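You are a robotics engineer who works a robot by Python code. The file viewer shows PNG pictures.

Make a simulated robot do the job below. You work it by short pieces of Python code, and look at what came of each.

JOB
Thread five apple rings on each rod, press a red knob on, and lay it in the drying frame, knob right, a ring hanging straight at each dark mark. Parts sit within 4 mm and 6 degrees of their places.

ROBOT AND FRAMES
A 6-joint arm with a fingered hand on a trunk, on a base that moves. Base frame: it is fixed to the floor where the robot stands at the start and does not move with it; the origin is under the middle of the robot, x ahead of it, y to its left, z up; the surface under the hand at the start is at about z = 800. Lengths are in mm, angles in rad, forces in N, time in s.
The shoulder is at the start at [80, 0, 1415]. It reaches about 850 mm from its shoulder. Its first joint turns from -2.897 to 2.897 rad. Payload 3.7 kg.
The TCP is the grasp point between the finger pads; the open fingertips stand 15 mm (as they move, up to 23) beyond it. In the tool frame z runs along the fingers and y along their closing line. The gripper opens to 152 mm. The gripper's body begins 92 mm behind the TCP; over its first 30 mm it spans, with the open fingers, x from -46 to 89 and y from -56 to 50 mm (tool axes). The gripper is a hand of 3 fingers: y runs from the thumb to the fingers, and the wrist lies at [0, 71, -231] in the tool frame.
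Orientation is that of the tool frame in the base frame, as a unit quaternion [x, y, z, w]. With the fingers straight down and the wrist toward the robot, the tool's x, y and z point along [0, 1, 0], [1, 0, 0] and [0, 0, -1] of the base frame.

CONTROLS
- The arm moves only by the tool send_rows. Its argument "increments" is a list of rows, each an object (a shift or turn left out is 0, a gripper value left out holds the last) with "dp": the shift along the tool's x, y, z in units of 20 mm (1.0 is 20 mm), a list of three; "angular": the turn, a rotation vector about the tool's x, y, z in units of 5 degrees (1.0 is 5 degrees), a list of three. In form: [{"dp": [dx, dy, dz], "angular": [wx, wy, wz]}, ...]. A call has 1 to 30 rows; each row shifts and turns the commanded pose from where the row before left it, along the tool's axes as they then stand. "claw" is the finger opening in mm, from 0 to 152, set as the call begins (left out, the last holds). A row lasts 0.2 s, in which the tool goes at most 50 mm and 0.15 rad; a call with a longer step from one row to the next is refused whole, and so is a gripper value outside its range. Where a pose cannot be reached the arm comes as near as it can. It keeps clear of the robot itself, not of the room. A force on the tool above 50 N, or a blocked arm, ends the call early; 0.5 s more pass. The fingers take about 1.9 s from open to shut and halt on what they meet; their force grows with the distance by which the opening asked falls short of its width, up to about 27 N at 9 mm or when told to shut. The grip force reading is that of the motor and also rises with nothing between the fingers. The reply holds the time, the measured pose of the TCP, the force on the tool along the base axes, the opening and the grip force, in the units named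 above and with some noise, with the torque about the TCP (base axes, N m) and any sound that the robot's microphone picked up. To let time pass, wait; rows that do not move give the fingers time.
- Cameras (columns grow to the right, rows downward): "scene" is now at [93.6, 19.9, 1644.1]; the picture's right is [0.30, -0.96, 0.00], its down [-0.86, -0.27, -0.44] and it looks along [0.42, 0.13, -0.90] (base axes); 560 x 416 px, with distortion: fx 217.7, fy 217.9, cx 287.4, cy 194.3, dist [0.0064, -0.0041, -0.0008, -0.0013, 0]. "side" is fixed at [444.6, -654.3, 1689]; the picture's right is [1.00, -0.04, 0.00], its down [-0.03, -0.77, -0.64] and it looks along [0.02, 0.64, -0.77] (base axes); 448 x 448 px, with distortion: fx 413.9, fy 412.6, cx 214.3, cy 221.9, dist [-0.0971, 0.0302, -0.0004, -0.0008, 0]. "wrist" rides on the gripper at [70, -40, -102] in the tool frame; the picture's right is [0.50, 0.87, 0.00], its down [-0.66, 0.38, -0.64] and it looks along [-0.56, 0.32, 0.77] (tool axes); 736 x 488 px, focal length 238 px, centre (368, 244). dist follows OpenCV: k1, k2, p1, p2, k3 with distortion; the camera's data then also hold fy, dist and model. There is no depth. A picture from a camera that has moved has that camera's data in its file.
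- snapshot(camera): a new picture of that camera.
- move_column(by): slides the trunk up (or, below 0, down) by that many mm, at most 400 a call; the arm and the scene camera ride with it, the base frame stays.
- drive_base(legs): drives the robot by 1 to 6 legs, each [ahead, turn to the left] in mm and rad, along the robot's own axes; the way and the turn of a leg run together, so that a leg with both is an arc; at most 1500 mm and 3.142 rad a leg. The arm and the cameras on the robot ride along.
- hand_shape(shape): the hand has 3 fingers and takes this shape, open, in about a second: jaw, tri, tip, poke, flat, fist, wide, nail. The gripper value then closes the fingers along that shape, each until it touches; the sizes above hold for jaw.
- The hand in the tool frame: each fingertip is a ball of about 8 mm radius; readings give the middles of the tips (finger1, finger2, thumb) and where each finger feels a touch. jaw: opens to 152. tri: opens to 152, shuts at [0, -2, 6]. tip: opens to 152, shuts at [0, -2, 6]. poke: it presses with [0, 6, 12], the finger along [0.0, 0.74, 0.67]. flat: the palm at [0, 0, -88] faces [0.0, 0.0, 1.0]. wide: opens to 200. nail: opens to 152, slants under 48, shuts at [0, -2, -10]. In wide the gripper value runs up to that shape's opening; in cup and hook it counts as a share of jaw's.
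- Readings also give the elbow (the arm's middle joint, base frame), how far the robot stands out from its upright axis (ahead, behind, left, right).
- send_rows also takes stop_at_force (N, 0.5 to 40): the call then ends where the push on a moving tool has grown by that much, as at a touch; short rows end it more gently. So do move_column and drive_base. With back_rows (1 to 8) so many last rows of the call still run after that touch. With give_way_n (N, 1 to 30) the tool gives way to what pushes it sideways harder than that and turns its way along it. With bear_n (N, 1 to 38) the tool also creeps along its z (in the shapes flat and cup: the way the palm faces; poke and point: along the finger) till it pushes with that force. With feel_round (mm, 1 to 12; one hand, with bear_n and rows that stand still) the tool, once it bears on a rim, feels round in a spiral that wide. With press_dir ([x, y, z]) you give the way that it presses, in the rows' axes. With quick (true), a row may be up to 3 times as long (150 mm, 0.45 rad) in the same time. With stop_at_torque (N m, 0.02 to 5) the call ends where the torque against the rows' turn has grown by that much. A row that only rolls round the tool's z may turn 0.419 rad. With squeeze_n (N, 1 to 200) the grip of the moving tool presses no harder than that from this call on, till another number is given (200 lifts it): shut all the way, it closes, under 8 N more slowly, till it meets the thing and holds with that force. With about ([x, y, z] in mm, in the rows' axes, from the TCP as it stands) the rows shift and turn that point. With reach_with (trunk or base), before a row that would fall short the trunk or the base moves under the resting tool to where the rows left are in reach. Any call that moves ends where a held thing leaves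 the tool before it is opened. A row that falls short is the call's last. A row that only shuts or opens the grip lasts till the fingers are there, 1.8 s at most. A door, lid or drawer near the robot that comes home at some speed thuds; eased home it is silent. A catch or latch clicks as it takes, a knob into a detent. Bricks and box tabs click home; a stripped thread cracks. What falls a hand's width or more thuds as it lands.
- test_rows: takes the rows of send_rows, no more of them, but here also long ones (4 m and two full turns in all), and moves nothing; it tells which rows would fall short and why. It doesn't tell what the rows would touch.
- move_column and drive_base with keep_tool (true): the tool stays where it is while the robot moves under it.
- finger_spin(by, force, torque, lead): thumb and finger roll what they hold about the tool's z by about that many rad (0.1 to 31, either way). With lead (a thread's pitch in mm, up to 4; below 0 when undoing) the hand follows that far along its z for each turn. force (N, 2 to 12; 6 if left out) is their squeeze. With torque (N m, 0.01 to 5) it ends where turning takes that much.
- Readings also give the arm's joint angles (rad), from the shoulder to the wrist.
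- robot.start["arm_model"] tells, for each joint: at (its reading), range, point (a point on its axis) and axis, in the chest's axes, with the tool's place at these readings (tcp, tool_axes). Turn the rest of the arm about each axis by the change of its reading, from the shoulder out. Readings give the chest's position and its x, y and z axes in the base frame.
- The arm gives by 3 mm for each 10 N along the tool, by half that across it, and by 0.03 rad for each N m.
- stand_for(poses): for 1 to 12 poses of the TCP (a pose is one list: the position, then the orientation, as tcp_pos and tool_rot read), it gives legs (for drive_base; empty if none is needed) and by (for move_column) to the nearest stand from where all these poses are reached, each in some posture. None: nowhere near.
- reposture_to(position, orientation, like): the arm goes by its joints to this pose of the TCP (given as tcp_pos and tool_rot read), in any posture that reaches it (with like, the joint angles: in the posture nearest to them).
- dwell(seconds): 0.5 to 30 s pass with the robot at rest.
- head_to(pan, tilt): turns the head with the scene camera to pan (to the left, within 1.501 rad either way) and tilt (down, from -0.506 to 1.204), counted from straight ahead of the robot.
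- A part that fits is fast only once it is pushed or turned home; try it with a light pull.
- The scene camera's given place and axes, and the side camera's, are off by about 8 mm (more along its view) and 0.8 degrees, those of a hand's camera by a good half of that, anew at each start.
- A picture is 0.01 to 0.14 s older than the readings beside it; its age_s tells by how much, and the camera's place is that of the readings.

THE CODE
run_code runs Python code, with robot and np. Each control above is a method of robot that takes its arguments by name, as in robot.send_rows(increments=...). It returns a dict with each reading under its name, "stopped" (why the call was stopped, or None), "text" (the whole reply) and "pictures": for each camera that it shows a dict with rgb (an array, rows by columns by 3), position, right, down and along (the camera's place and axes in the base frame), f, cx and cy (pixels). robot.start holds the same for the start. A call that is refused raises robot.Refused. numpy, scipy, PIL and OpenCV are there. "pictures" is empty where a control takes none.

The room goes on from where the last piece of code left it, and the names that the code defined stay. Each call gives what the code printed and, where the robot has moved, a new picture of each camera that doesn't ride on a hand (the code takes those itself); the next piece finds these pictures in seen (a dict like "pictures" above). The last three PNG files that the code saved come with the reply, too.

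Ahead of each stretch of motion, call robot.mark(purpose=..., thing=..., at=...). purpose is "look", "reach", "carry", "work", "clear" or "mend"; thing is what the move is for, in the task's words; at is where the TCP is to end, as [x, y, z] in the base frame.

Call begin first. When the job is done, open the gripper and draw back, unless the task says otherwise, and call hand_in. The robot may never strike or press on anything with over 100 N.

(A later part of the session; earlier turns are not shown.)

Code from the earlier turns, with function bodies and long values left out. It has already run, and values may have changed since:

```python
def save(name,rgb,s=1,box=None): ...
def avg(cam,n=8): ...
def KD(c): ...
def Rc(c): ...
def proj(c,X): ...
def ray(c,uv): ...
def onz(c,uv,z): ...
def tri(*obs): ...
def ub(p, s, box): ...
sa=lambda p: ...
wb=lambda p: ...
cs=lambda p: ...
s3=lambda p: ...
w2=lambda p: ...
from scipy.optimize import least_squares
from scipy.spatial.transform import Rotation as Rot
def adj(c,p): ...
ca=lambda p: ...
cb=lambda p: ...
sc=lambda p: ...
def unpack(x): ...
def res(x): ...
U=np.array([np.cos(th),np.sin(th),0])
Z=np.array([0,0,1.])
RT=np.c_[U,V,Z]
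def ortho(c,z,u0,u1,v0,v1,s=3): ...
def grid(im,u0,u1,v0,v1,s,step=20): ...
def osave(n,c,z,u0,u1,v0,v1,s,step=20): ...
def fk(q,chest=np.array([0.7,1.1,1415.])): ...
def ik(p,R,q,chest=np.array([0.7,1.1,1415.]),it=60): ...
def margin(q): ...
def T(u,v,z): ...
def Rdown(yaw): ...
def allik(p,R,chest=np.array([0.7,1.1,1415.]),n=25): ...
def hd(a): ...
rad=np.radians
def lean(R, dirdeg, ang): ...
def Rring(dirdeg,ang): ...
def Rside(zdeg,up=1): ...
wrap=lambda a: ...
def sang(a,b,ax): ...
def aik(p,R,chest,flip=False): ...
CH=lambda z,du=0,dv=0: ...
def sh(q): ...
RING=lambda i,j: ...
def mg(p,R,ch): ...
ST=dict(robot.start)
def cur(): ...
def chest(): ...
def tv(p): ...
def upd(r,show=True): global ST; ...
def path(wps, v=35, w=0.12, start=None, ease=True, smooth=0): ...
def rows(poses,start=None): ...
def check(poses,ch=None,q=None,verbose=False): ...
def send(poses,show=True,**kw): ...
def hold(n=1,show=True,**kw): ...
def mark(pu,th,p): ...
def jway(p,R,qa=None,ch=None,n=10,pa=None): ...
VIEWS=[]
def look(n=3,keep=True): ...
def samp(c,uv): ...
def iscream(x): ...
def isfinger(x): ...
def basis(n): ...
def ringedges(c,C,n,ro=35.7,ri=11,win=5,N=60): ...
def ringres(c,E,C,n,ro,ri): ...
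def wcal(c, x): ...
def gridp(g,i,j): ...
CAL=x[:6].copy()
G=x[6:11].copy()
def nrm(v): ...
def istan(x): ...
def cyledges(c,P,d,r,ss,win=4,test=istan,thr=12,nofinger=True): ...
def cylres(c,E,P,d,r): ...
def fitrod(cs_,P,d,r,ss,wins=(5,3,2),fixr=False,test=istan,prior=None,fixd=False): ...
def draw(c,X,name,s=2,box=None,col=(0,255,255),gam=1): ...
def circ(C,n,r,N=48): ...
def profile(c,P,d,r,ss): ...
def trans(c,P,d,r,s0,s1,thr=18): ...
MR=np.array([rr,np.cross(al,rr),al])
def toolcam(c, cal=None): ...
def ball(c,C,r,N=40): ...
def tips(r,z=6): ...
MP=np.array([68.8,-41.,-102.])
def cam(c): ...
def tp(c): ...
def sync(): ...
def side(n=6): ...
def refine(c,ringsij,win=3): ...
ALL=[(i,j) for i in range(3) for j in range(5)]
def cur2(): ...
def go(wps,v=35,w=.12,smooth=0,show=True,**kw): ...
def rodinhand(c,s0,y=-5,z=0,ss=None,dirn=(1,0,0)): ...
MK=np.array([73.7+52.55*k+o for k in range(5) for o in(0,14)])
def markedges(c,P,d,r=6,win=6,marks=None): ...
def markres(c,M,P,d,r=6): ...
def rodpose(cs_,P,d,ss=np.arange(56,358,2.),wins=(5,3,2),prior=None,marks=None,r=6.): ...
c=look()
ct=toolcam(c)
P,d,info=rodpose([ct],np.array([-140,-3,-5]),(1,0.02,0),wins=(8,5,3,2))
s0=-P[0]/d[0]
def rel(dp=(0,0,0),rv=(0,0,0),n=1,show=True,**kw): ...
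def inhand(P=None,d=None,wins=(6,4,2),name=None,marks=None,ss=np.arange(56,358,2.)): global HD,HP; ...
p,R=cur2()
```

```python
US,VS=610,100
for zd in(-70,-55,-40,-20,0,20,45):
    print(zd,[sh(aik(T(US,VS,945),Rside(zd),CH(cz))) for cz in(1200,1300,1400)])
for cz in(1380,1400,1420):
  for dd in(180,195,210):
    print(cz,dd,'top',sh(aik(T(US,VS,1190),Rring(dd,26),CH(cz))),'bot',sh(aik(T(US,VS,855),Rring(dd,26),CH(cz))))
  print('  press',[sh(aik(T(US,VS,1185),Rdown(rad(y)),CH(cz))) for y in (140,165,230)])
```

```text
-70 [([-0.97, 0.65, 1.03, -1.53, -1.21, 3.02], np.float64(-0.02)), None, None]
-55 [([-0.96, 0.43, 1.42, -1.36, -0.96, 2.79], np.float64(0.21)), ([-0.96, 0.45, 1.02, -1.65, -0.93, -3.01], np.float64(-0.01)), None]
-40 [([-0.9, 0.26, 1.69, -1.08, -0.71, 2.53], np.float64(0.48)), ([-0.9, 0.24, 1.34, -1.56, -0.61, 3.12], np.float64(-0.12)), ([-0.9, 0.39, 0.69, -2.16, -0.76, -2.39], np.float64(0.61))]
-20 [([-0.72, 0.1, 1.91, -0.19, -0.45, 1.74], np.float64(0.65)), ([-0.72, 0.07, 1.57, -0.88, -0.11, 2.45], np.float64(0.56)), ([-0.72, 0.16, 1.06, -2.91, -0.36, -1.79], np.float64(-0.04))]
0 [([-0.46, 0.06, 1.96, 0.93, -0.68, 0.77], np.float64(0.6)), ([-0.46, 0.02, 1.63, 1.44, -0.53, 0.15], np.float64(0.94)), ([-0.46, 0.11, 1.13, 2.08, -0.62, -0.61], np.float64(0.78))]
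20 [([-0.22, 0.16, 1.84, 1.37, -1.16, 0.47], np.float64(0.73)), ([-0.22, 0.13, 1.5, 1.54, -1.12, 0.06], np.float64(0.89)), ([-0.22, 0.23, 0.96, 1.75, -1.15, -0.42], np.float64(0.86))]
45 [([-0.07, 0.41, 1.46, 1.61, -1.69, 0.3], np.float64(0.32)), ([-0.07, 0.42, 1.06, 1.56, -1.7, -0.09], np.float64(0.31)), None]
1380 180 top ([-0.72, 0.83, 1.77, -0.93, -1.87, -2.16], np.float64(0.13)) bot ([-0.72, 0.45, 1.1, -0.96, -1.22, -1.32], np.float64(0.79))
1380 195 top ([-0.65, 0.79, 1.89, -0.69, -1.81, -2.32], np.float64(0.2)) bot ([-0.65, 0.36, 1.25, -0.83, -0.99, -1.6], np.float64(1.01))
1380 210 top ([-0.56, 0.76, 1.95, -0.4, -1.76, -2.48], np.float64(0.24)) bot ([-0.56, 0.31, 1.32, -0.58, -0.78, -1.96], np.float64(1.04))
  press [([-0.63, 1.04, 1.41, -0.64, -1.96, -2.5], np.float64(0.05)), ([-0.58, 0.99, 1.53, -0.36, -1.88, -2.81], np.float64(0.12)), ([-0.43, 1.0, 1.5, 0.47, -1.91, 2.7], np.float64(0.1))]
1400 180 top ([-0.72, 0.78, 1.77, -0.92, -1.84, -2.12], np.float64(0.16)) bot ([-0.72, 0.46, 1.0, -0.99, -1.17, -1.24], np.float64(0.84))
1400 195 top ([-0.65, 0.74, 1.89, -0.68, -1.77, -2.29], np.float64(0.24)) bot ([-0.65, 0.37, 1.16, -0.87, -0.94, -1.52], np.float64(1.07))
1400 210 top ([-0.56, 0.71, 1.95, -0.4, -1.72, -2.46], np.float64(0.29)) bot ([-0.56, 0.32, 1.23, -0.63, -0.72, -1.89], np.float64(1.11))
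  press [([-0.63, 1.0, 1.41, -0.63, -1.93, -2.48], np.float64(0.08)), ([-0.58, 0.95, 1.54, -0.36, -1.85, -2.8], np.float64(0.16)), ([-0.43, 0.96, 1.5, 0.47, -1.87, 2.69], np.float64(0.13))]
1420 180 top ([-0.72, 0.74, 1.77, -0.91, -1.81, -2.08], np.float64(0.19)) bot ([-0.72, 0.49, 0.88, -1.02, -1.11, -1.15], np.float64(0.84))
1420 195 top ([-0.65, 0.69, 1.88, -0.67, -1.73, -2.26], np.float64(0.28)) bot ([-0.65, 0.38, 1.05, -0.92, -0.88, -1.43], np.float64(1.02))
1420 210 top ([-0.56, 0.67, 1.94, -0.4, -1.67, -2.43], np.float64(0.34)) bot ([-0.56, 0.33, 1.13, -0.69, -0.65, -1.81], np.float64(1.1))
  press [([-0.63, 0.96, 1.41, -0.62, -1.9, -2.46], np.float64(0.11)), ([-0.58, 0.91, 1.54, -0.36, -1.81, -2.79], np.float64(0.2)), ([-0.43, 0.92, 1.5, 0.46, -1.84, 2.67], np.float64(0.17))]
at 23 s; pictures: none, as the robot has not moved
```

```python
def upright(Rn,d): # turn Rn least so that the held rod (direction d in the tool) is vertical
    a=Rn@d; ax=np.cross(a,Z); return Rot.from_rotvec(ax/np.linalg.norm(ax)*np.arcsin(np.linalg.norm(ax))).as_matrix()@Rn
p,R=cur2(); st=(p+95*Z,R)
Rs=upright(Rside(-42),HD); ps=T(US,VS,822)-Rs@HP
Rm=Rot.from_matrix([R,Rs]).mean().as_matrix()
pp=path([(T(600,130,1000),Rm),(ps,Rs)],start=st,w=.1,smooth=2); q=check(pp,CH(1395))
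print([round((a+B@HP)[2]) for a,B in pp])
if q is not None and margin(q)>.1:
    mark('carry','front rod',T(US,VS,940))
    upd(robot.move_column(by=95))
    print(robot.test_rows(increments=rows(pp))['text'])
    go([(T(600,130,1000),Rm),(ps,Rs)],w=.1,smooth=2); print(ST['fingertips'])
    c=inhand(name='a.png'); p,R=cur2(); print('head',tv(p+R@HP),'dir',(R@HD@RT).round(4))
```

```text
rows 18 margin -0.12 jump 0.18 end [-0.91  0.31  0.96 -1.9  -0.7  -2.69]
[986, 974, 962, 950, 939, 928, 917, 907, 896, 885, 874, 863, 853, 844, 836, 830, 824, 822]
t 24.4 stop: None tcp [ 607.8  172.5 1001.3] F [0.1, 0.5, 0.2] gap 14.4 gf 10.1 q [-0.7   0.7   1.29 -0.26 -1.34 -2.81] cz 1395.3
   > touch: [[7.6, -1.3, 4.0], [-7.8, -0.4, 4.4], [0.1, -13.3, 6.1]]
would fall short: row 6, 7, 8, 10 (row 6: joint 6 at its end (1 is at the shoulder); short by 3.0 mm and 0.052 rad; another posture of the arm reaches the last pose; with reach_with the robot looks for a place from which the rows are in reach)
fingertips at the last pose, as now bent (base frame): [[551.0, 258.0, 972.0], [552.0, 258.0, 956.0], [565.0, 277.0, 964.0]]
t 26.1 stop: None tcp [ 602.8  150.7 1001.3] F [0.0, -0.3, -0.8] gap 14.4 gf 10.3 q [-0.83  0.59  1.36 -0.6  -1.23 -3.01] cz 1395.3
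   > touch: [[7.1, -0.7, 4.4], [-6.6, -0.6, 4.8], [-0.6, -12.7, 5.9]]
   > out of reach, approached as far as the arm can: row 6 (row 6: joint 6 at its end (1 is at the shoulder); short by 4.0 mm and 0.052 rad)
   > joints allow a turn about the tool's z of: [1.571, 0.0]
[[8.3, 5.2, 3.0], [-8.5, 4.0, 4.8], [-0.5, -17.9, 6.5]]
rod in hand: s 141.3 [ 0.  -7.5  2.4] [ 0.9995  0.0043 -0.0327] ([112], [34], 0.13)
head [588.1 273.3 933.3] dir [ 0.1615 -0.8669  0.4717]
at 26 s; pictures: scene, side, a.png
```

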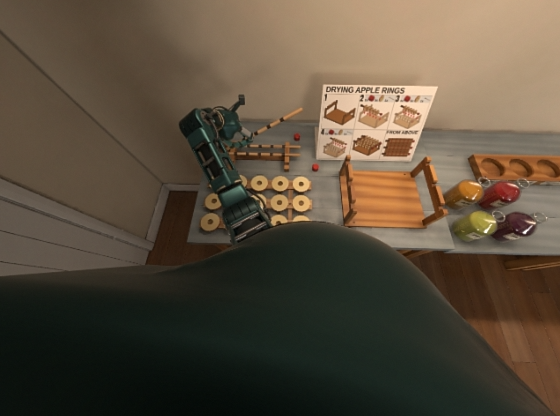

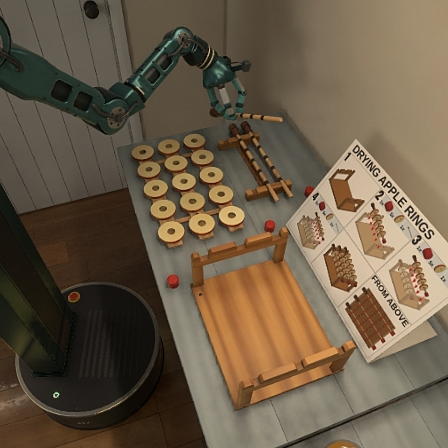

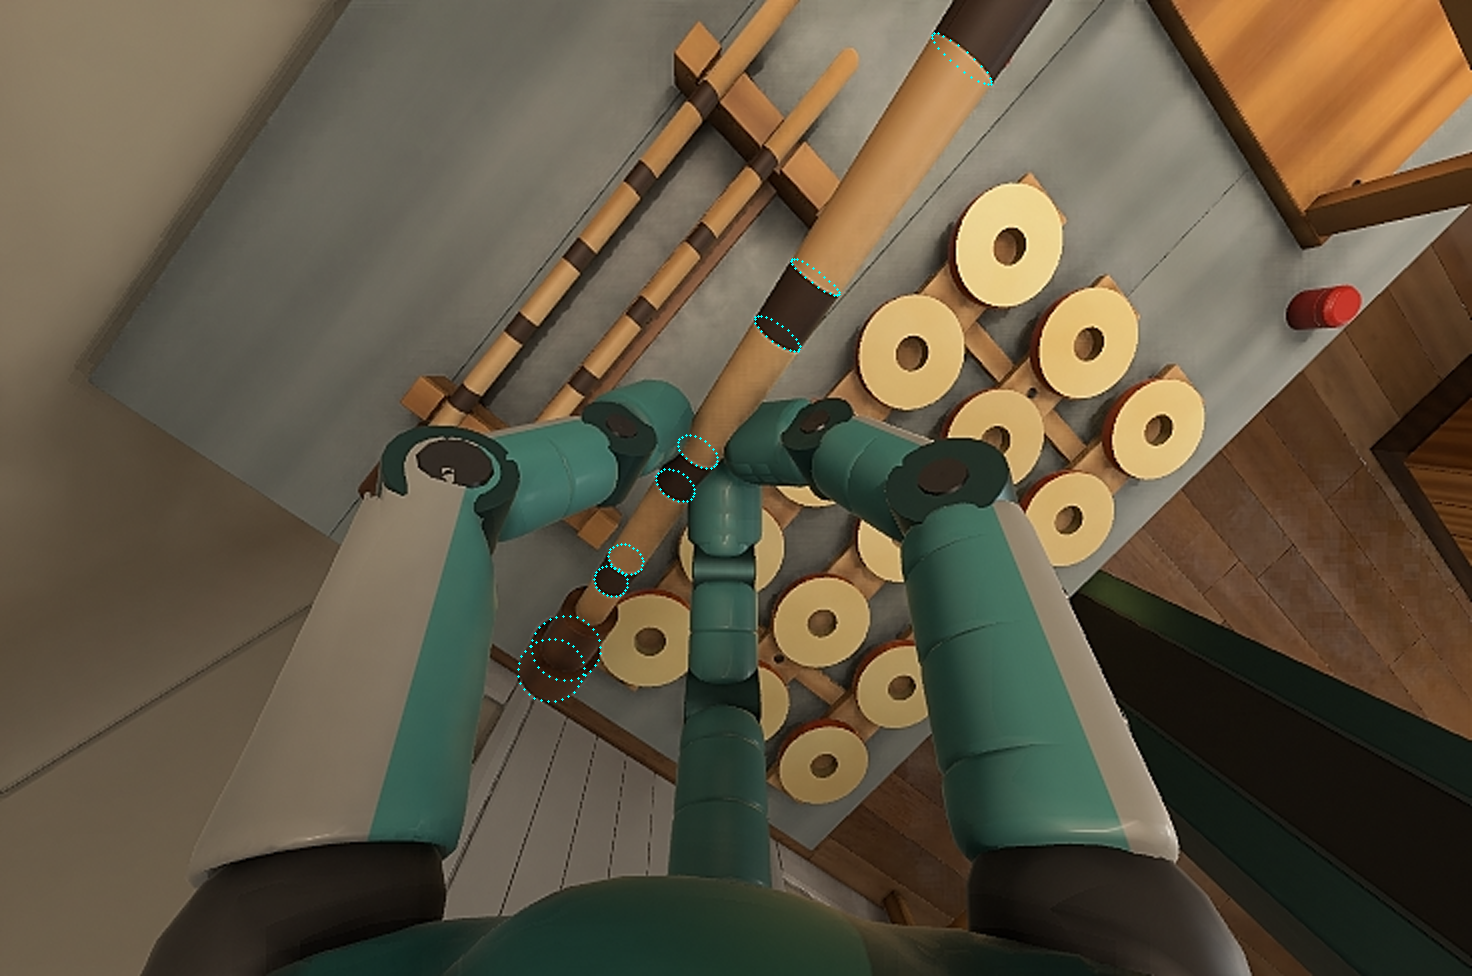

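```python
def go(wps,v=35,w=.12,smooth=0,show=True,test=True,**kw):
    st=cur2(); ps=path(wps,v,w,start=st,smooth=smooth); rw=rows(ps,st)
    if test:
        t=robot.test_rows(increments=rw[:30])['text']
        if 'fall short' in t: raise RuntimeError(t)
    for i in range(0,len(rw),30):
        r=upd(robot.send_rows(increments=rw[i:i+30],**kw),show)
        if r.get('stopped'): break
    return r
_upd=upd
def upd(r,show=True):
    r=dict(r); r['text']='\n'.join(l for l in r['text'].split('\n') if not l.startswith('joints allow')); return _upd(r,show)
Rs=upright(Rside(-42),HD); ps=T(US,VS,820)-Rs@HP
J=jway(ps,Rs); print([tv(a+B@HP).tolist() for a,B in J]); check(path(J))
go(J,w=.1); print(ST['fingertips'])
c=inhand(name='a.png'); p,R=cur2(); print('head',tv(p+R@HP),'dir',(R@HD@RT).round(4))
```

```text
[[597.7, 245.8, 912.2], [605.5, 218.1, 894.6], [611.5, 192.1, 880.5], [615.9, 168.5, 869.3], [618.8, 148.1, 860.3], [620.3, 131.3, 852.8], [620.4, 118.3, 845.8], [618.8, 109.0, 838.6], [615.4, 103.1, 830.2], [610.0, 100.0, 820.0]]
rows 12 margin 0.01 jump 0.13 end [-0.91  0.32  0.94 -1.91 -0.7  -2.67]
t 29.2 stop: None tcp [603.6  96.1 961.5] F [0.8, -0.9, -0.7] gap 14.4 gf 10.0 q [-0.91  0.32  0.95 -1.91 -0.7  -2.67] cz 1395.3
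   > touch: [[7.0, -0.6, 4.6], [-7.0, -1.3, 4.8], [0.2, -13.6, 5.8]]
[[8.1, 3.7, 2.9], [-8.5, 4.0, 4.8], [-0.5, -17.9, 6.5]]
rod in hand: s 141.3 [ 0.  -7.5  2.4] [ 0.9996  0.0071 -0.0263] ([79], [25], 0.13)
head [609.1 101.1 820.3] dir [ 0.0026 -0.0086  1.    ]
at 29 s; pictures: scene, side, a.png
```

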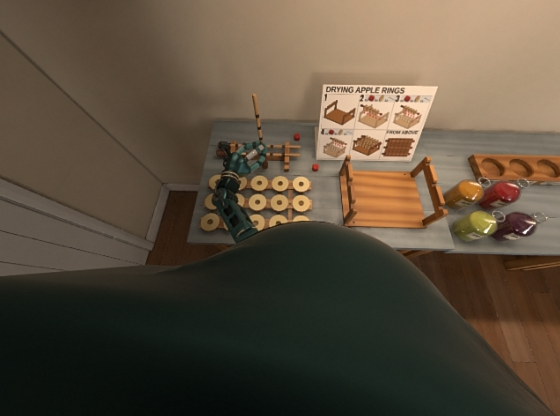

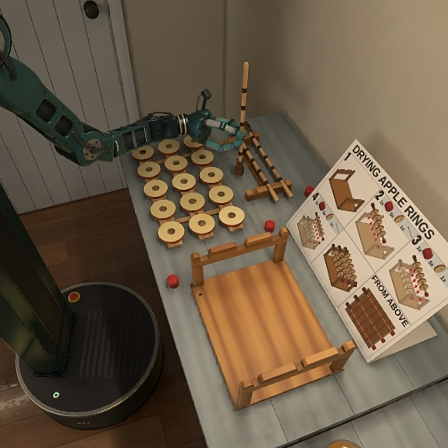

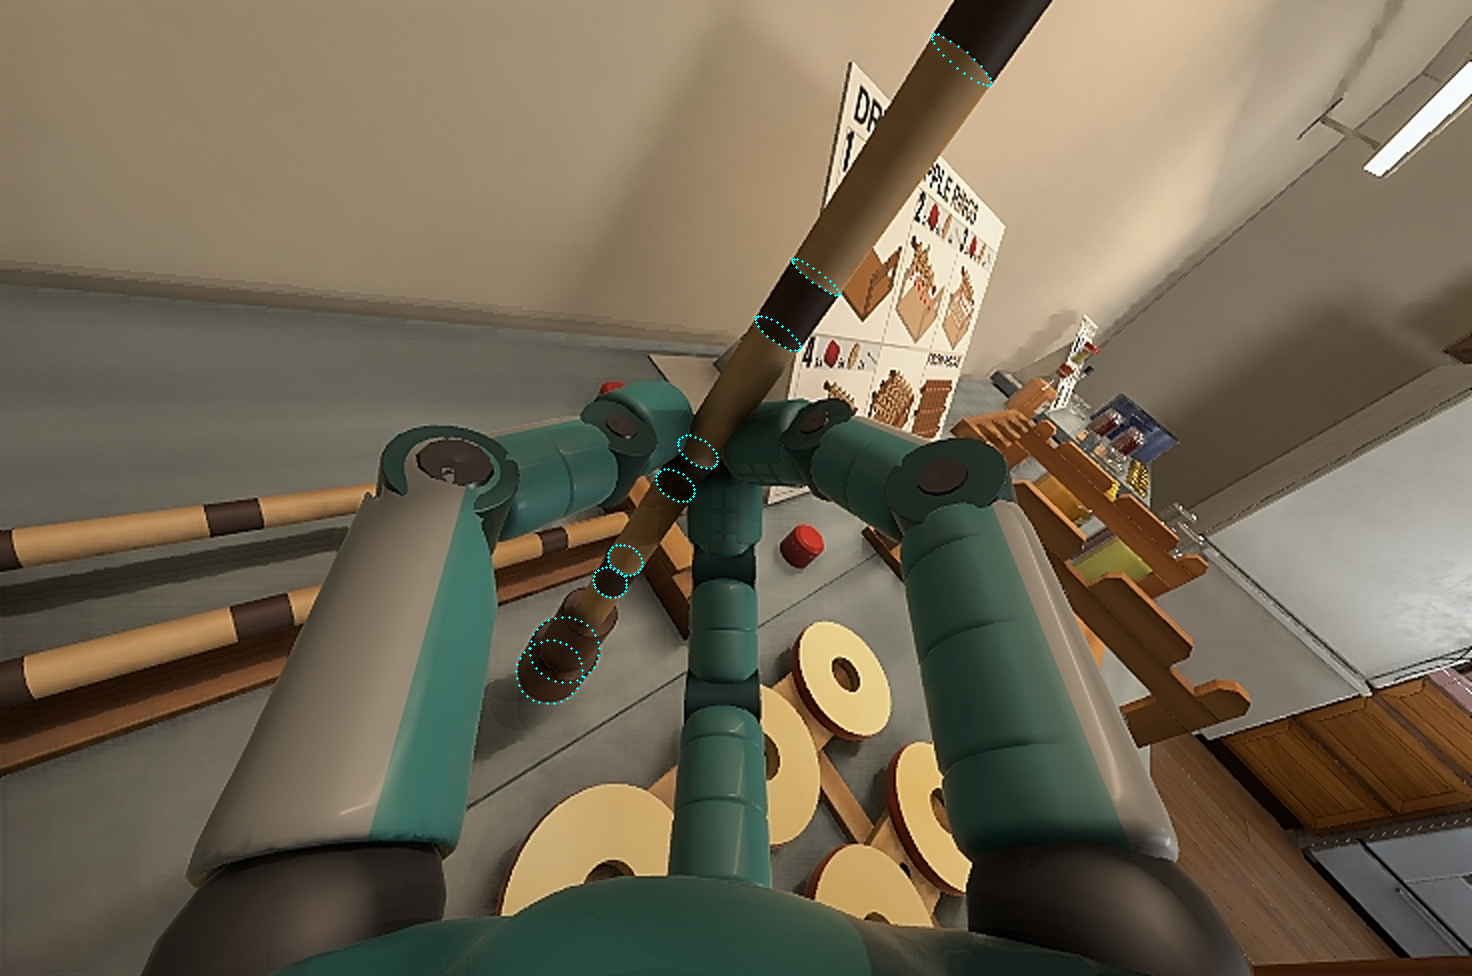

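```python
def posecam(c,cal=None,pR=None):
    p2,R2=tp(c); p=(c['p']+p2)/2; R=Rot.from_matrix([c['R'],R2]).mean().as_matrix()
    if pR is not None: p,R=pR
    d=dict(c); d['position']=p+R@MP; d['right'],d['down'],d['along']=MR@R.T; return wcal(d,CAL if cal is None else cal)
dif=np.array([c['R'].T@(c['position']-c['p']) for c in VIEWS]); print(dif.mean(0),dif.std(0))
def calibrate(idx,present):
    vs=[VIEWS[k] for k in idx]; n=len(vs); x=np.r_[CAL,G,35.25,10.95,np.zeros(6*n)]
    cc=lambda x,k:adj(posecam(vs[k],x[:6]),x[13+6*k:19+6*k])
    for win in (5,3):
        EE=[(k,i,j,ringedges(cc(x,k),gridp(x[6:11],i,j),Z,x[11],x[12],win,N=40)) for k in range(n) for i,j in present(idx[k])]
        EE=[e for e in EE if len(e[3])>12]
        def f(x):
            cs_=[cc(x,k) for k in range(n)]
            r=[ringres(cs_[k],E,gridp(x[6:11],i,j),Z,x[11],x[12])/.5 for k,i,j,E in EE]
            return np.concatenate(r+[x[:3]/3,x[3:6]/.005,(x[13:].reshape(n,6)/[.45,.45,.45,.001,.001,.001]).ravel()])
        s=least_squares(f,x,loss='soft_l1',x_scale='jac'); x=s.x; print(len(EE),np.median(np.abs(s.fun))*.5,x[:13].round(4),tv(x[6:9]))
    print(x[13:].reshape(n,6).round(4)); print(np.sqrt(np.diag(np.linalg.inv(s.jac.T@s.jac)))[:13].round(4)); return x
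print(len(VIEWS)); n=len(VIEWS)
x=calibrate([0,2,3,4,6,n-3,n-2,n-1],lambda k:ALL)
```

```text
[  69.36741569  -40.50743546 -102.31084759] [0.94911255 0.88298259 1.03134919]
16
82 0.09345091052844587 [ 3.555100e+00 -1.068000e-01  4.362800e+00 -1.000000e-03  3.400000e-03
 -2.700000e-03  3.904830e+02  2.367868e+02  8.223750e+02  2.885000e-01
  8.633680e+01  3.514110e+01  1.090840e+01] [441.7 116.1 822.4]
76 0.08319641810613951 [ 3.502400e+00 -1.001000e-01  4.155200e+00 -9.000000e-04  3.800000e-03
 -3.200000e-03  3.904415e+02  2.365409e+02  8.223096e+02  2.892000e-01
  8.642260e+01  3.517950e+01  1.092460e+01] [441.5 115.9 822.3]
[[-9.0900e-02  1.8960e-01 -1.3180e-01  6.0000e-04 -1.0000e-04 -4.0000e-04]
 [-1.2760e-01  5.6200e-01  4.8500e-02 -1.1000e-03  9.0000e-04  3.0000e-04]
 [ 6.1800e-01 -5.6000e-03  2.3620e-01  3.0000e-04 -1.0000e-04 -0.0000e+00]
 [ 1.9180e-01 -2.7690e-01  7.3770e-01  6.0000e-04  1.0000e-03  2.0000e-04]
 [-2.8250e-01  6.4600e-01 -1.2110e-01  2.0000e-04 -4.0000e-04 -3.0000e-04]
 [-1.1296e+00 -2.3030e-01 -3.5260e-01  6.0000e-04 -1.1000e-03  7.0000e-04]
 [ 2.4570e-01 -8.5010e-01  2.1520e-01 -1.0000e-04 -1.2000e-03  1.2000e-03]
 [ 1.1700e-01 -5.1300e-02 -4.4010e-01  6.0000e-04 -2.0000e-04 -4.6000e-03]]
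[4.706e-01 4.431e-01 4.996e-01 6.000e-04 1.200e-03 1.600e-03 4.635e-01
 4.341e-01 7.000e-01 2.000e-03 2.110e-01 8.660e-02 3.080e-02]
at 29 s; pictures: none, as the robot has not moved
```

```python
CAL=x[:6].copy(); G=x[6:11].copy(); RO,RI=35.18,10.92
MK=MK*(G[4]/86.6388)
def cam(c): return posecam(c)
c=inhand(); p,R=cur2(); print('head',tv(p+R@HP),'dir',(R@HD@RT).round(4))
Rs=upright(R,HD); ps=T(US,VS,803)-Rs@HP
go([(ps,Rs)],v=10)
c=inhand(); p,R=cur2(); print('head',tv(p+R@HP),'dir',(R@HD@RT).round(4))
r=rel(R.T@(-10*Z),n=10,stop_at_force=2)
c=inhand(name='a.png'); p,R=cur2(); print('head',tv(p+R@HP),'dir',(R@HD@RT).round(4))
```

```text
rod in hand: s 141.6 [ 0.  -7.4  5.5] [ 0.9997  0.0036 -0.0259] ([82], [25], 0.14)
head [611.   98.7 819.9] dir [ 0.0052 -0.0063  1.    ]
t 30.1 stop: None tcp [600.3  97.6 943. ] F [1.2, -0.1, -0.5] gap 14.4 gf 9.6 q [-0.92  0.36  0.8  -2.01 -0.75 -2.53] cz 1395.3
   > touch: [[6.6, -0.2, 3.5], [-7.2, -1.3, 4.3], [0.7, -12.4, 5.3]]
rod in hand: s 141.6 [ 0.  -7.4  5.5] [ 0.9997  0.0043 -0.0251] ([85], [25], 0.16)
head [608.8  99.1 800.7] dir [0.0042 0.0039 1.    ]
t 31.5 stop: stopped in row 5: the force on the tool changed by as much as was asked; the commanded pose now lies on the row's line, as far along as the tool got tcp [602.   98.4 942.1] F [0.5, -0.1, 0.9] gap 14.4 gf 10.2 q [-0.92  0.36  0.78 -2.02 -0.75 -2.52] cz 1395.3
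   > touch: [[7.5, -0.9, 4.3], [-7.1, -1.5, 5.7], [0.3, -13.1, 5.6]]
   > stopped in row 5: the force on the tool changed by as much as was asked; the commanded pose now lies on the row's line, as far along as the tool got
rod in hand: s 141.3 [ 0.  -7.5  5.5] [ 9.998e-01 -2.000e-04 -1.900e-02] ([78], [25], 0.14)
head [608.8  99.7 801.9] dir [1.250e-02 7.000e-04 9.999e-01]
at 32 s; pictures: scene, side, a.png
```

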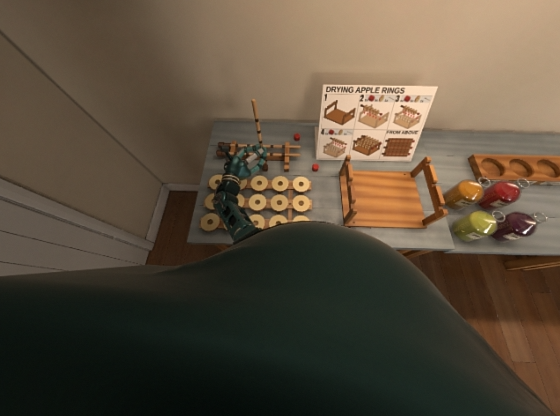

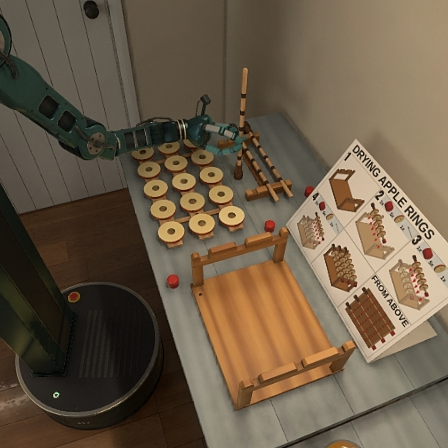

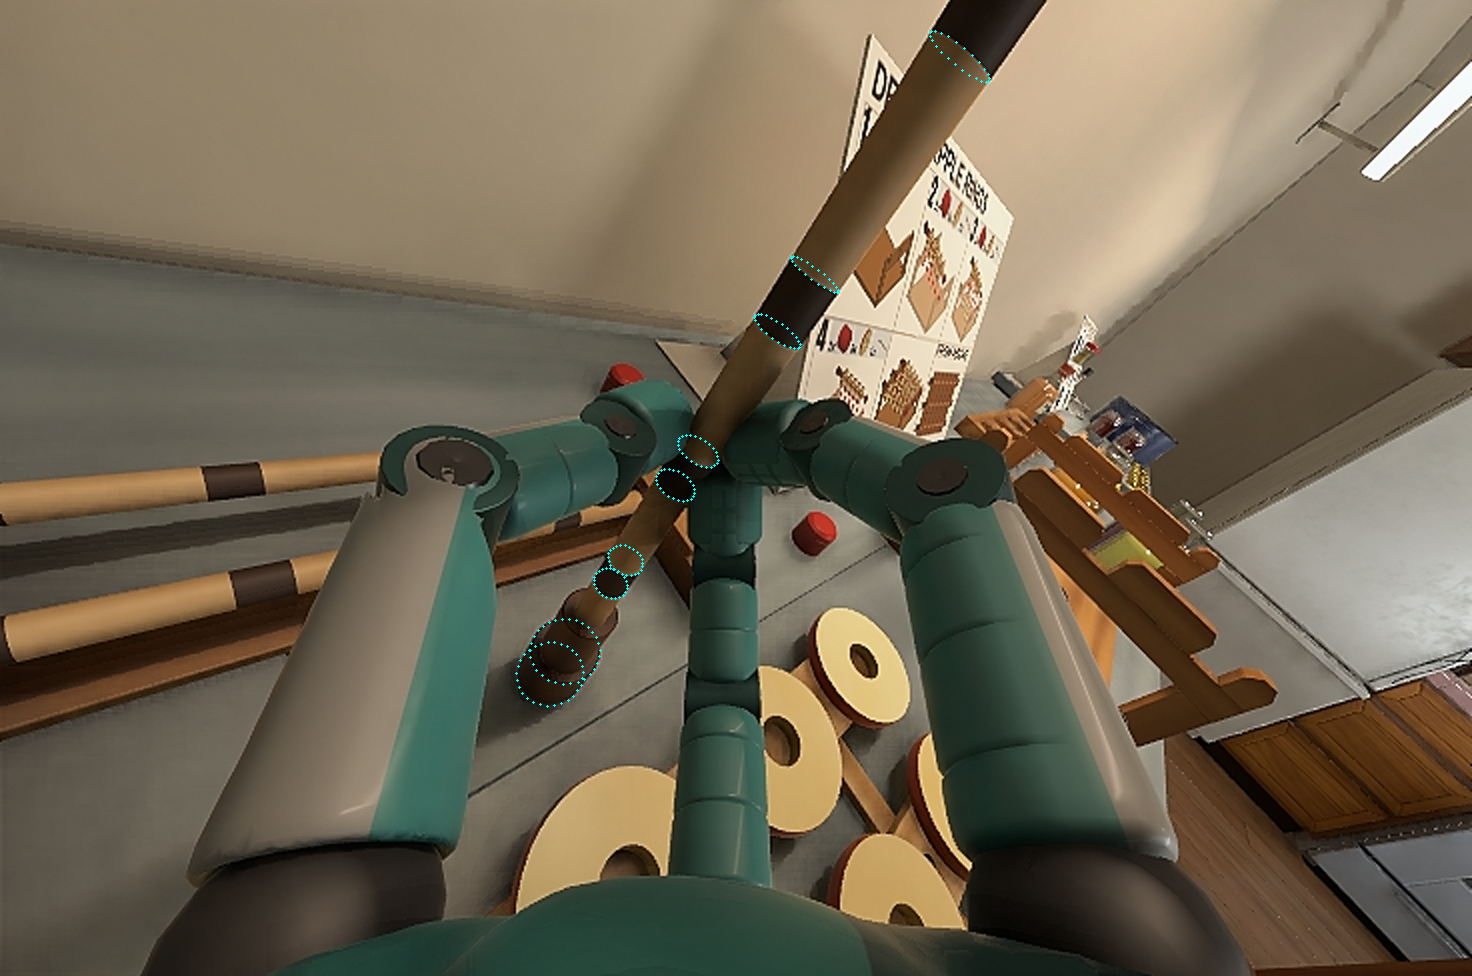

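```python
mark('clear','front rod',cur()[0])
def rodw():
    c=inhand(); p,R=cur2(); print('head',tv(p+R@HP),'dir',(R@HD@RT).round(4),ST['fingertips']); return c
hold(2,squeeze_n=2); rodw()
hold(1,claw=31); rodw();
```

```text
t 32.4 stop: None tcp [601.8  98.1 942.2] F [-0.5, -0.2, 1.3] gap 14.4 gf 2.7 q [-0.92  0.36  0.78 -2.02 -0.75 -2.52] cz 1395.3
   > mean force: [-0.1, -0.09, 0.91]
   > touch: [[9.0, -0.6, 5.1], [-8.1, -1.7, 5.3], [0.1, -13.0, 6.6]]
rod in hand: s 141.3 [ 0.  -7.5  6.2] [ 0.9999  0.0031 -0.0155] ([78], [27], 0.13)
head [609.1  99.8 801.9] dir [ 0.0127 -0.0042  0.9999] [[8.7, 4.6, 3.3], [-7.9, 4.8, 5.1], [-0.3, -19.0, 7.4]]
t 33.3 stop: None tcp [602.   98.2 941.8] F [0.7, -0.6, -0.7] gap 32.0 gf 0.2 q [-0.92  0.36  0.78 -2.02 -0.75 -2.52] cz 1395.3
   > mean force: [0.0, 0.12, 0.58]
rod in hand: s 141.2 [ 0.  -6.6  5.5] [ 0.9997  0.0082 -0.022 ] ([92], [28], 0.14)
head [609.3  99.5 801.7] dir [ 0.0047 -0.0039  1.    ] [[19.9, 11.7, 6.3], [-20.6, 11.2, 6.1], [0.5, -23.9, 6.0]]
at 34 s; pictures: scene, side
```

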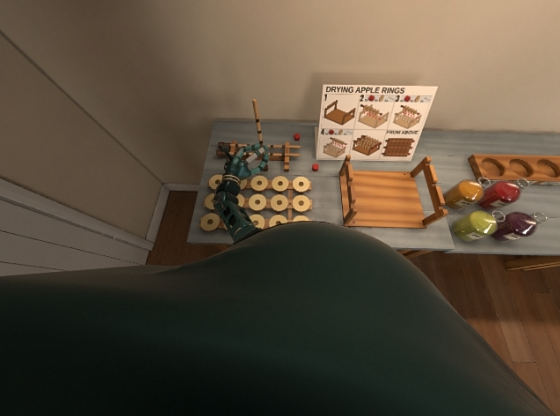

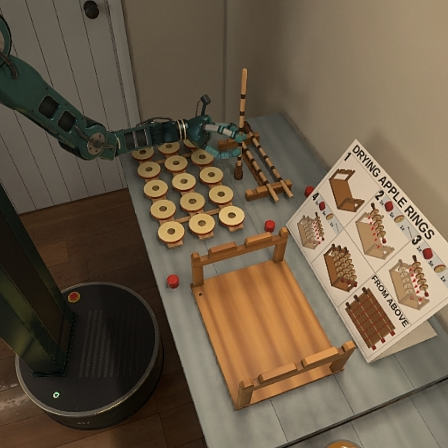

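```python
c=refine(cam(VIEWS[4]),ALL)
X=np.concatenate([circ(gridp(G,i,j)-t*Z,Z,RO,120) for i,j in[(2,2),(2,3),(1,2)] for t in(0,8,12)])
draw(c,X,'a.png',5,(450,90,736,330),gam=.8)
ca_=refine(cam(VIEWS[3]),ALL)
osave('b.png',ca_,812.3,480,580,0,200,8,10)
for k in (len(VIEWS)-1,):
    c=cam(VIEWS[k]); draw(c,None,'c.png',10,(370,235,470,375),gam=.8)
```

```text
8 [ 1.705e-01 -1.925e-01  7.518e-01  2.000e-04  6.000e-04  5.000e-04]
8 [ 0.0464 -0.0812 -0.0877  0.0004  0.0007 -0.0002]
12 [ 6.199e-01 -2.070e-02  1.930e-01  5.000e-04  0.000e+00 -0.000e+00]
12 [ 0.021  -0.0519  0.032   0.0001 -0.     -0.0002]
at 34 s; pictures: a.png, b.png, c.png
```

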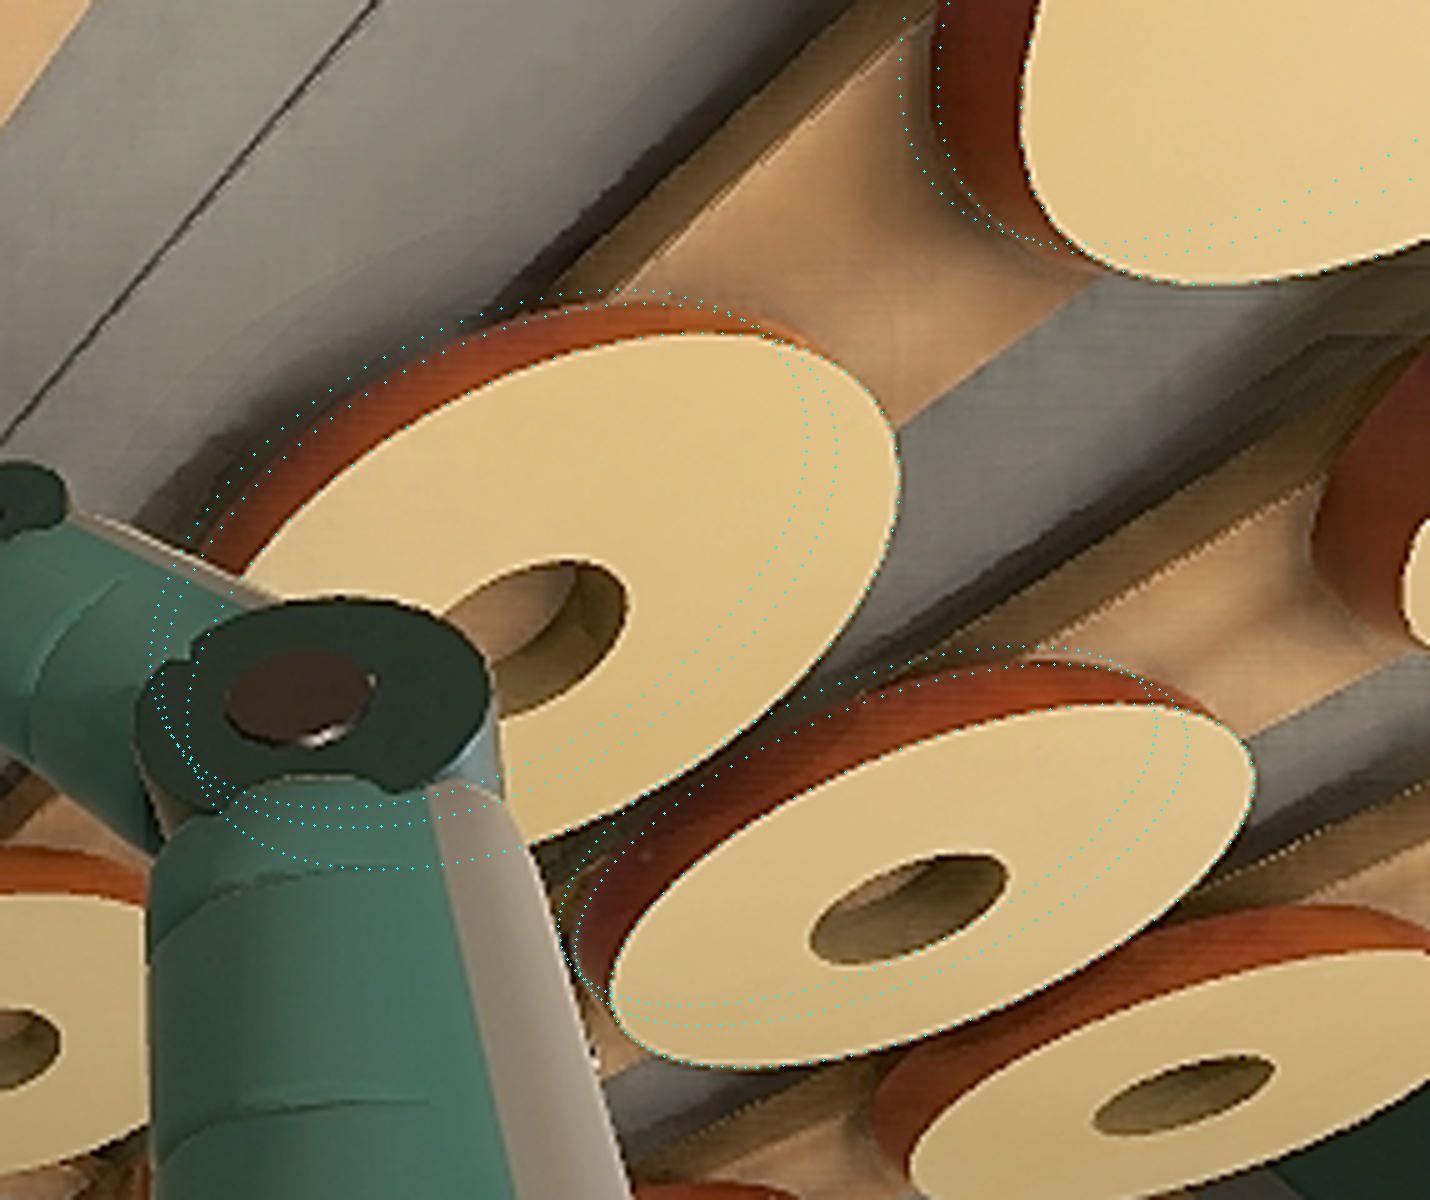

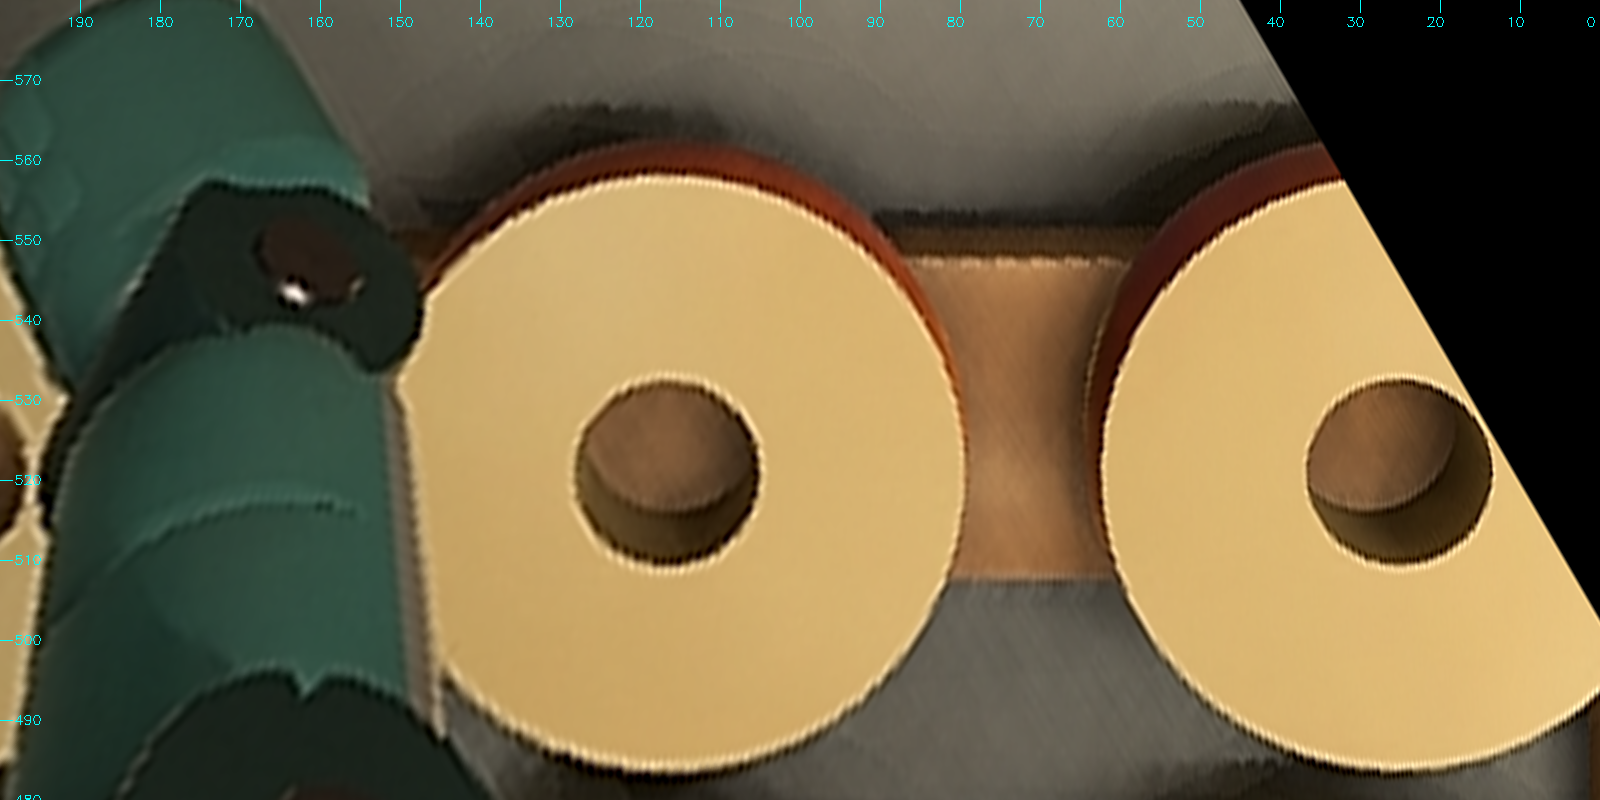

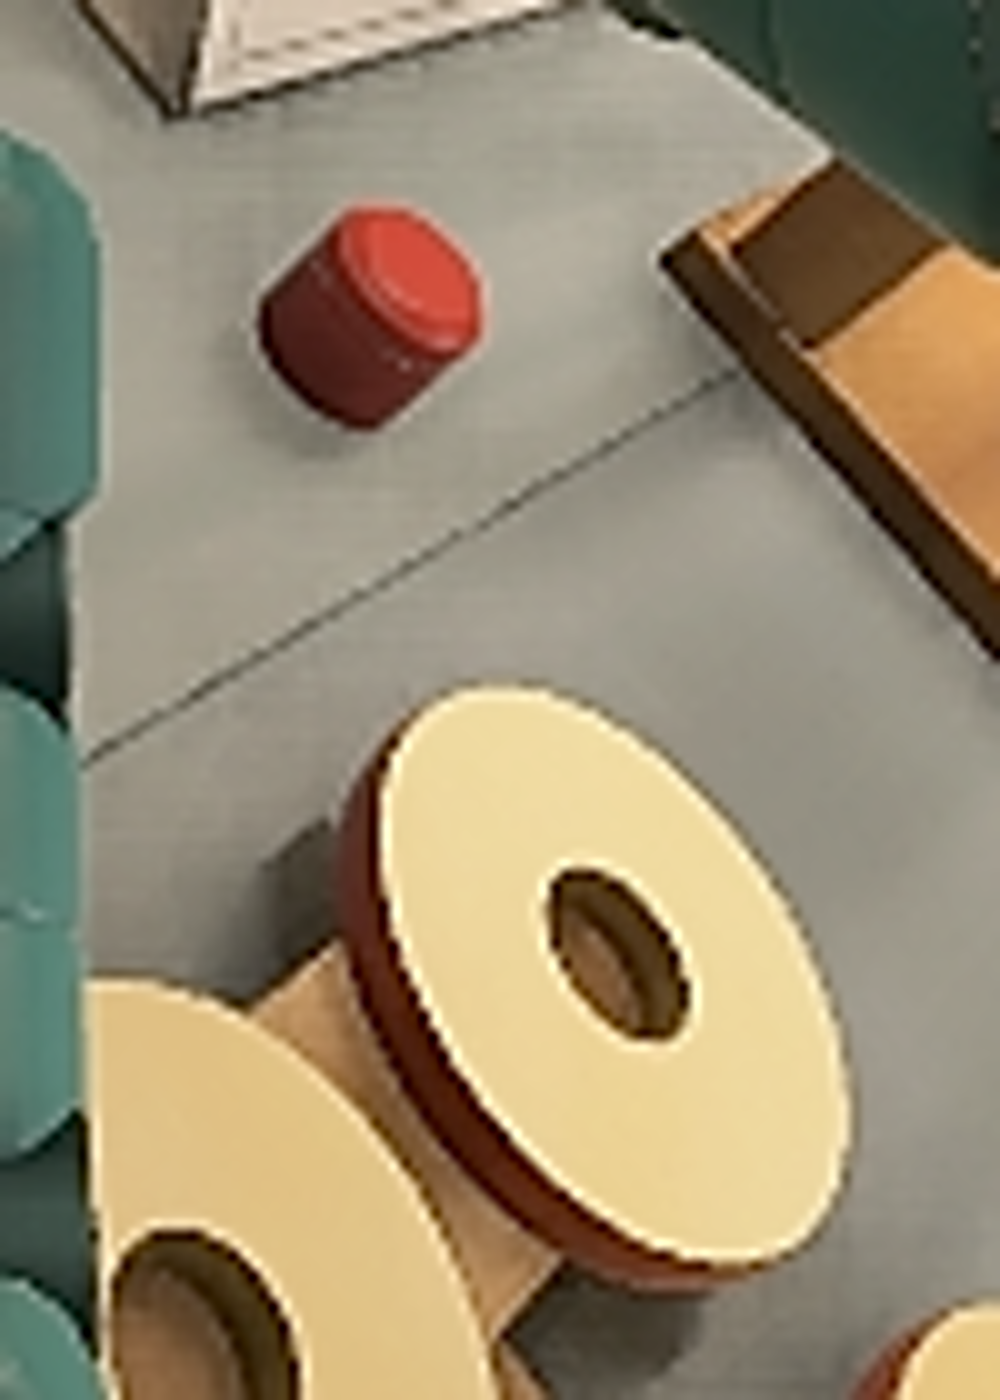

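```python
RT_=9.; RL=361.; ROD=T(609.3,99.5,801.5)
def handpts(gap):
    r=8+gap/2; pts=[([0,0,-112],46),([69,-41,-102],22),([0,25,-165],42),([0,71,-231],55)]
    for a in rad([30,150,270]):
        e=np.array([np.cos(a),np.sin(a),0]); kn=40+.42*r
        pts+=[(r*e+[0,0,6],10),((r+8)*e+[0,0,-10],11),((r+8+kn)/2*e+[0,0,-24],11),(kn*e+[0,0,-38],13),((kn+40)/2*e+[0,0,-65],13)]
    return np.array([p for p,_ in pts],float),np.array([s for _,s in pts],float)
def rodclear(poses,gap,ring=False,ch=None,base=None,L=None):
    base=ROD if base is None else base; L=L or RL; hp,hr=handpts(gap); out=[]; ch=chest() if ch is None else ch
    if ring: hp=np.r_[hp,circ(np.array([0,0,6.]),Z,30,12)]; hr=np.r_[hr,np.full(12,10.)]
    for p,R in poses:
        X=p+hp@R.T; rr=hr; q=aik(p,R,ch)
        if q is not None:
            P=fk(q,ch)[2]; X=np.r_[X,np.linspace(P[2],P[4],6),np.linspace(P[1],P[2],6)]; rr=np.r_[hr,np.full(12,55.)]
        z=np.clip(X[:,2],base[2],base[2]+L); out.append((np.linalg.norm(X-np.c_[np.tile(base[:2],(len(X),1)),z],axis=1)-rr-6).min())
    return np.round(out).astype(int).tolist()
def lowest(poses,gap):
    hp,hr=handpts(gap); return [int(((p+hp@R.T)[:,2]-hr).min()) for p,R in poses]
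RP=Rring(205,11)
def pickpose(i,j,R=None):
    R=RP if R is None else R; C=gridp(G,i,j).copy(); C[2]=G[2]-3.0; return C-R@np.array([0,0,6.]),R
p,R=cur2(); pk,Rk=pickpose(0,0)
w1=(p-55*R[:,2]+5*Z,R); J=jway(pk+30*Z,Rk,qa=aik(*w1,chest()),pa=w1)
pp=path([w1]+J,smooth=1.5); check(pp); print(rodclear(pp,80),lowest(pp,80)); print([tv(a).tolist() for a,B in pp[::2]])
```

```text
rows 21 margin 0.38 jump 0.08 end [-1.36  0.24  1.48 -0.81 -1.63 -1.48]
[17, 33, 47, 50, 51, 54, 58, 64, 71, 80, 91, 102, 115, 129, 145, 161, 177, 195, 214, 232, 242] [880, 881, 880, 876, 871, 864, 858, 853, 847, 842, 837, 833, 830, 828, 827, 828, 829, 831, 830, 829, 830]
[[589.6, 109.1, 944.2], [557.2, 131.0, 943.4], [540.5, 133.9, 931.6], [524.3, 138.9, 916.8], [506.2, 149.2, 901.4], [486.0, 164.7, 886.6], [463.6, 184.9, 873.4], [438.6, 209.2, 863.0], [410.6, 236.5, 856.4], [379.3, 265.7, 854.2], [353.9, 288.2, 855.2]]
at 34 s; pictures: none, as the robot has not moved
```

```python
def arch(J,h): return [(a+Z*h*np.sin(np.pi*(k+1)/len(J)),B) for k,(a,B) in enumerate(J)]
J=arch(jway(pk+32*Z,Rk,qa=aik(*w1,chest()),pa=w1),25)
mark('reach','apple ring',pk)
go([w1]+J,smooth=1.5,claw=80,squeeze_n=200)
c=look(); 
def ringfit(c,C,n,fixn=False,wins=(5,3,2)):
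    n=nrm(n)
    for win in wins:
        E=ringedges(c,C,n,RO,RI,win,N=120); a,b=basis(n)
        f=lambda x:np.r_[ringres(c,E,C+x[:3],n+x[3]*a+x[4]*b,RO,RI)/.3,x[:3]/20,x[3:]/(1e-4 if fixn else .3)]
        s=least_squares(f,np.zeros(5),loss='cauchy' if win<4 else 'soft_l1',x_scale='jac'); x=s.x; C=C+x[:3]; n=nrm(n+x[3]*a+x[4]*b)
    return C,n,(int((E[:,2]>0).sum()),int((E[:,2]<0).sum()),round(float(np.median(np.abs(s.fun))*.3),2))
cw=cam(c); C,n,info=ringfit(cw,gridp(G,0,0),Z); print(tv(C),tv(gridp(G,0,0)),n.round(3),info)
draw(cw,np.r_[circ(C,n,RO,80),circ(C,n,RI,30)],'a.png',2)
s=side(); draw(s,None,'b.png',8,(70,40,270,200),gam=.7)
```

```text
t 37.9 stop: None tcp [356.  287.5 856.3] F [0.3, 0.1, -0.7] gap 79.8 gf 0.0 q [-1.36  0.24  1.48 -0.82 -1.63 -1.48] cz 1395.3
[356.4 288.4 822.7] [354.9 288.6 822.3] [-0.002 -0.004  1.   ] (108, 60, 0.09)
at 38 s; pictures: scene, side, a.png, b.png
```

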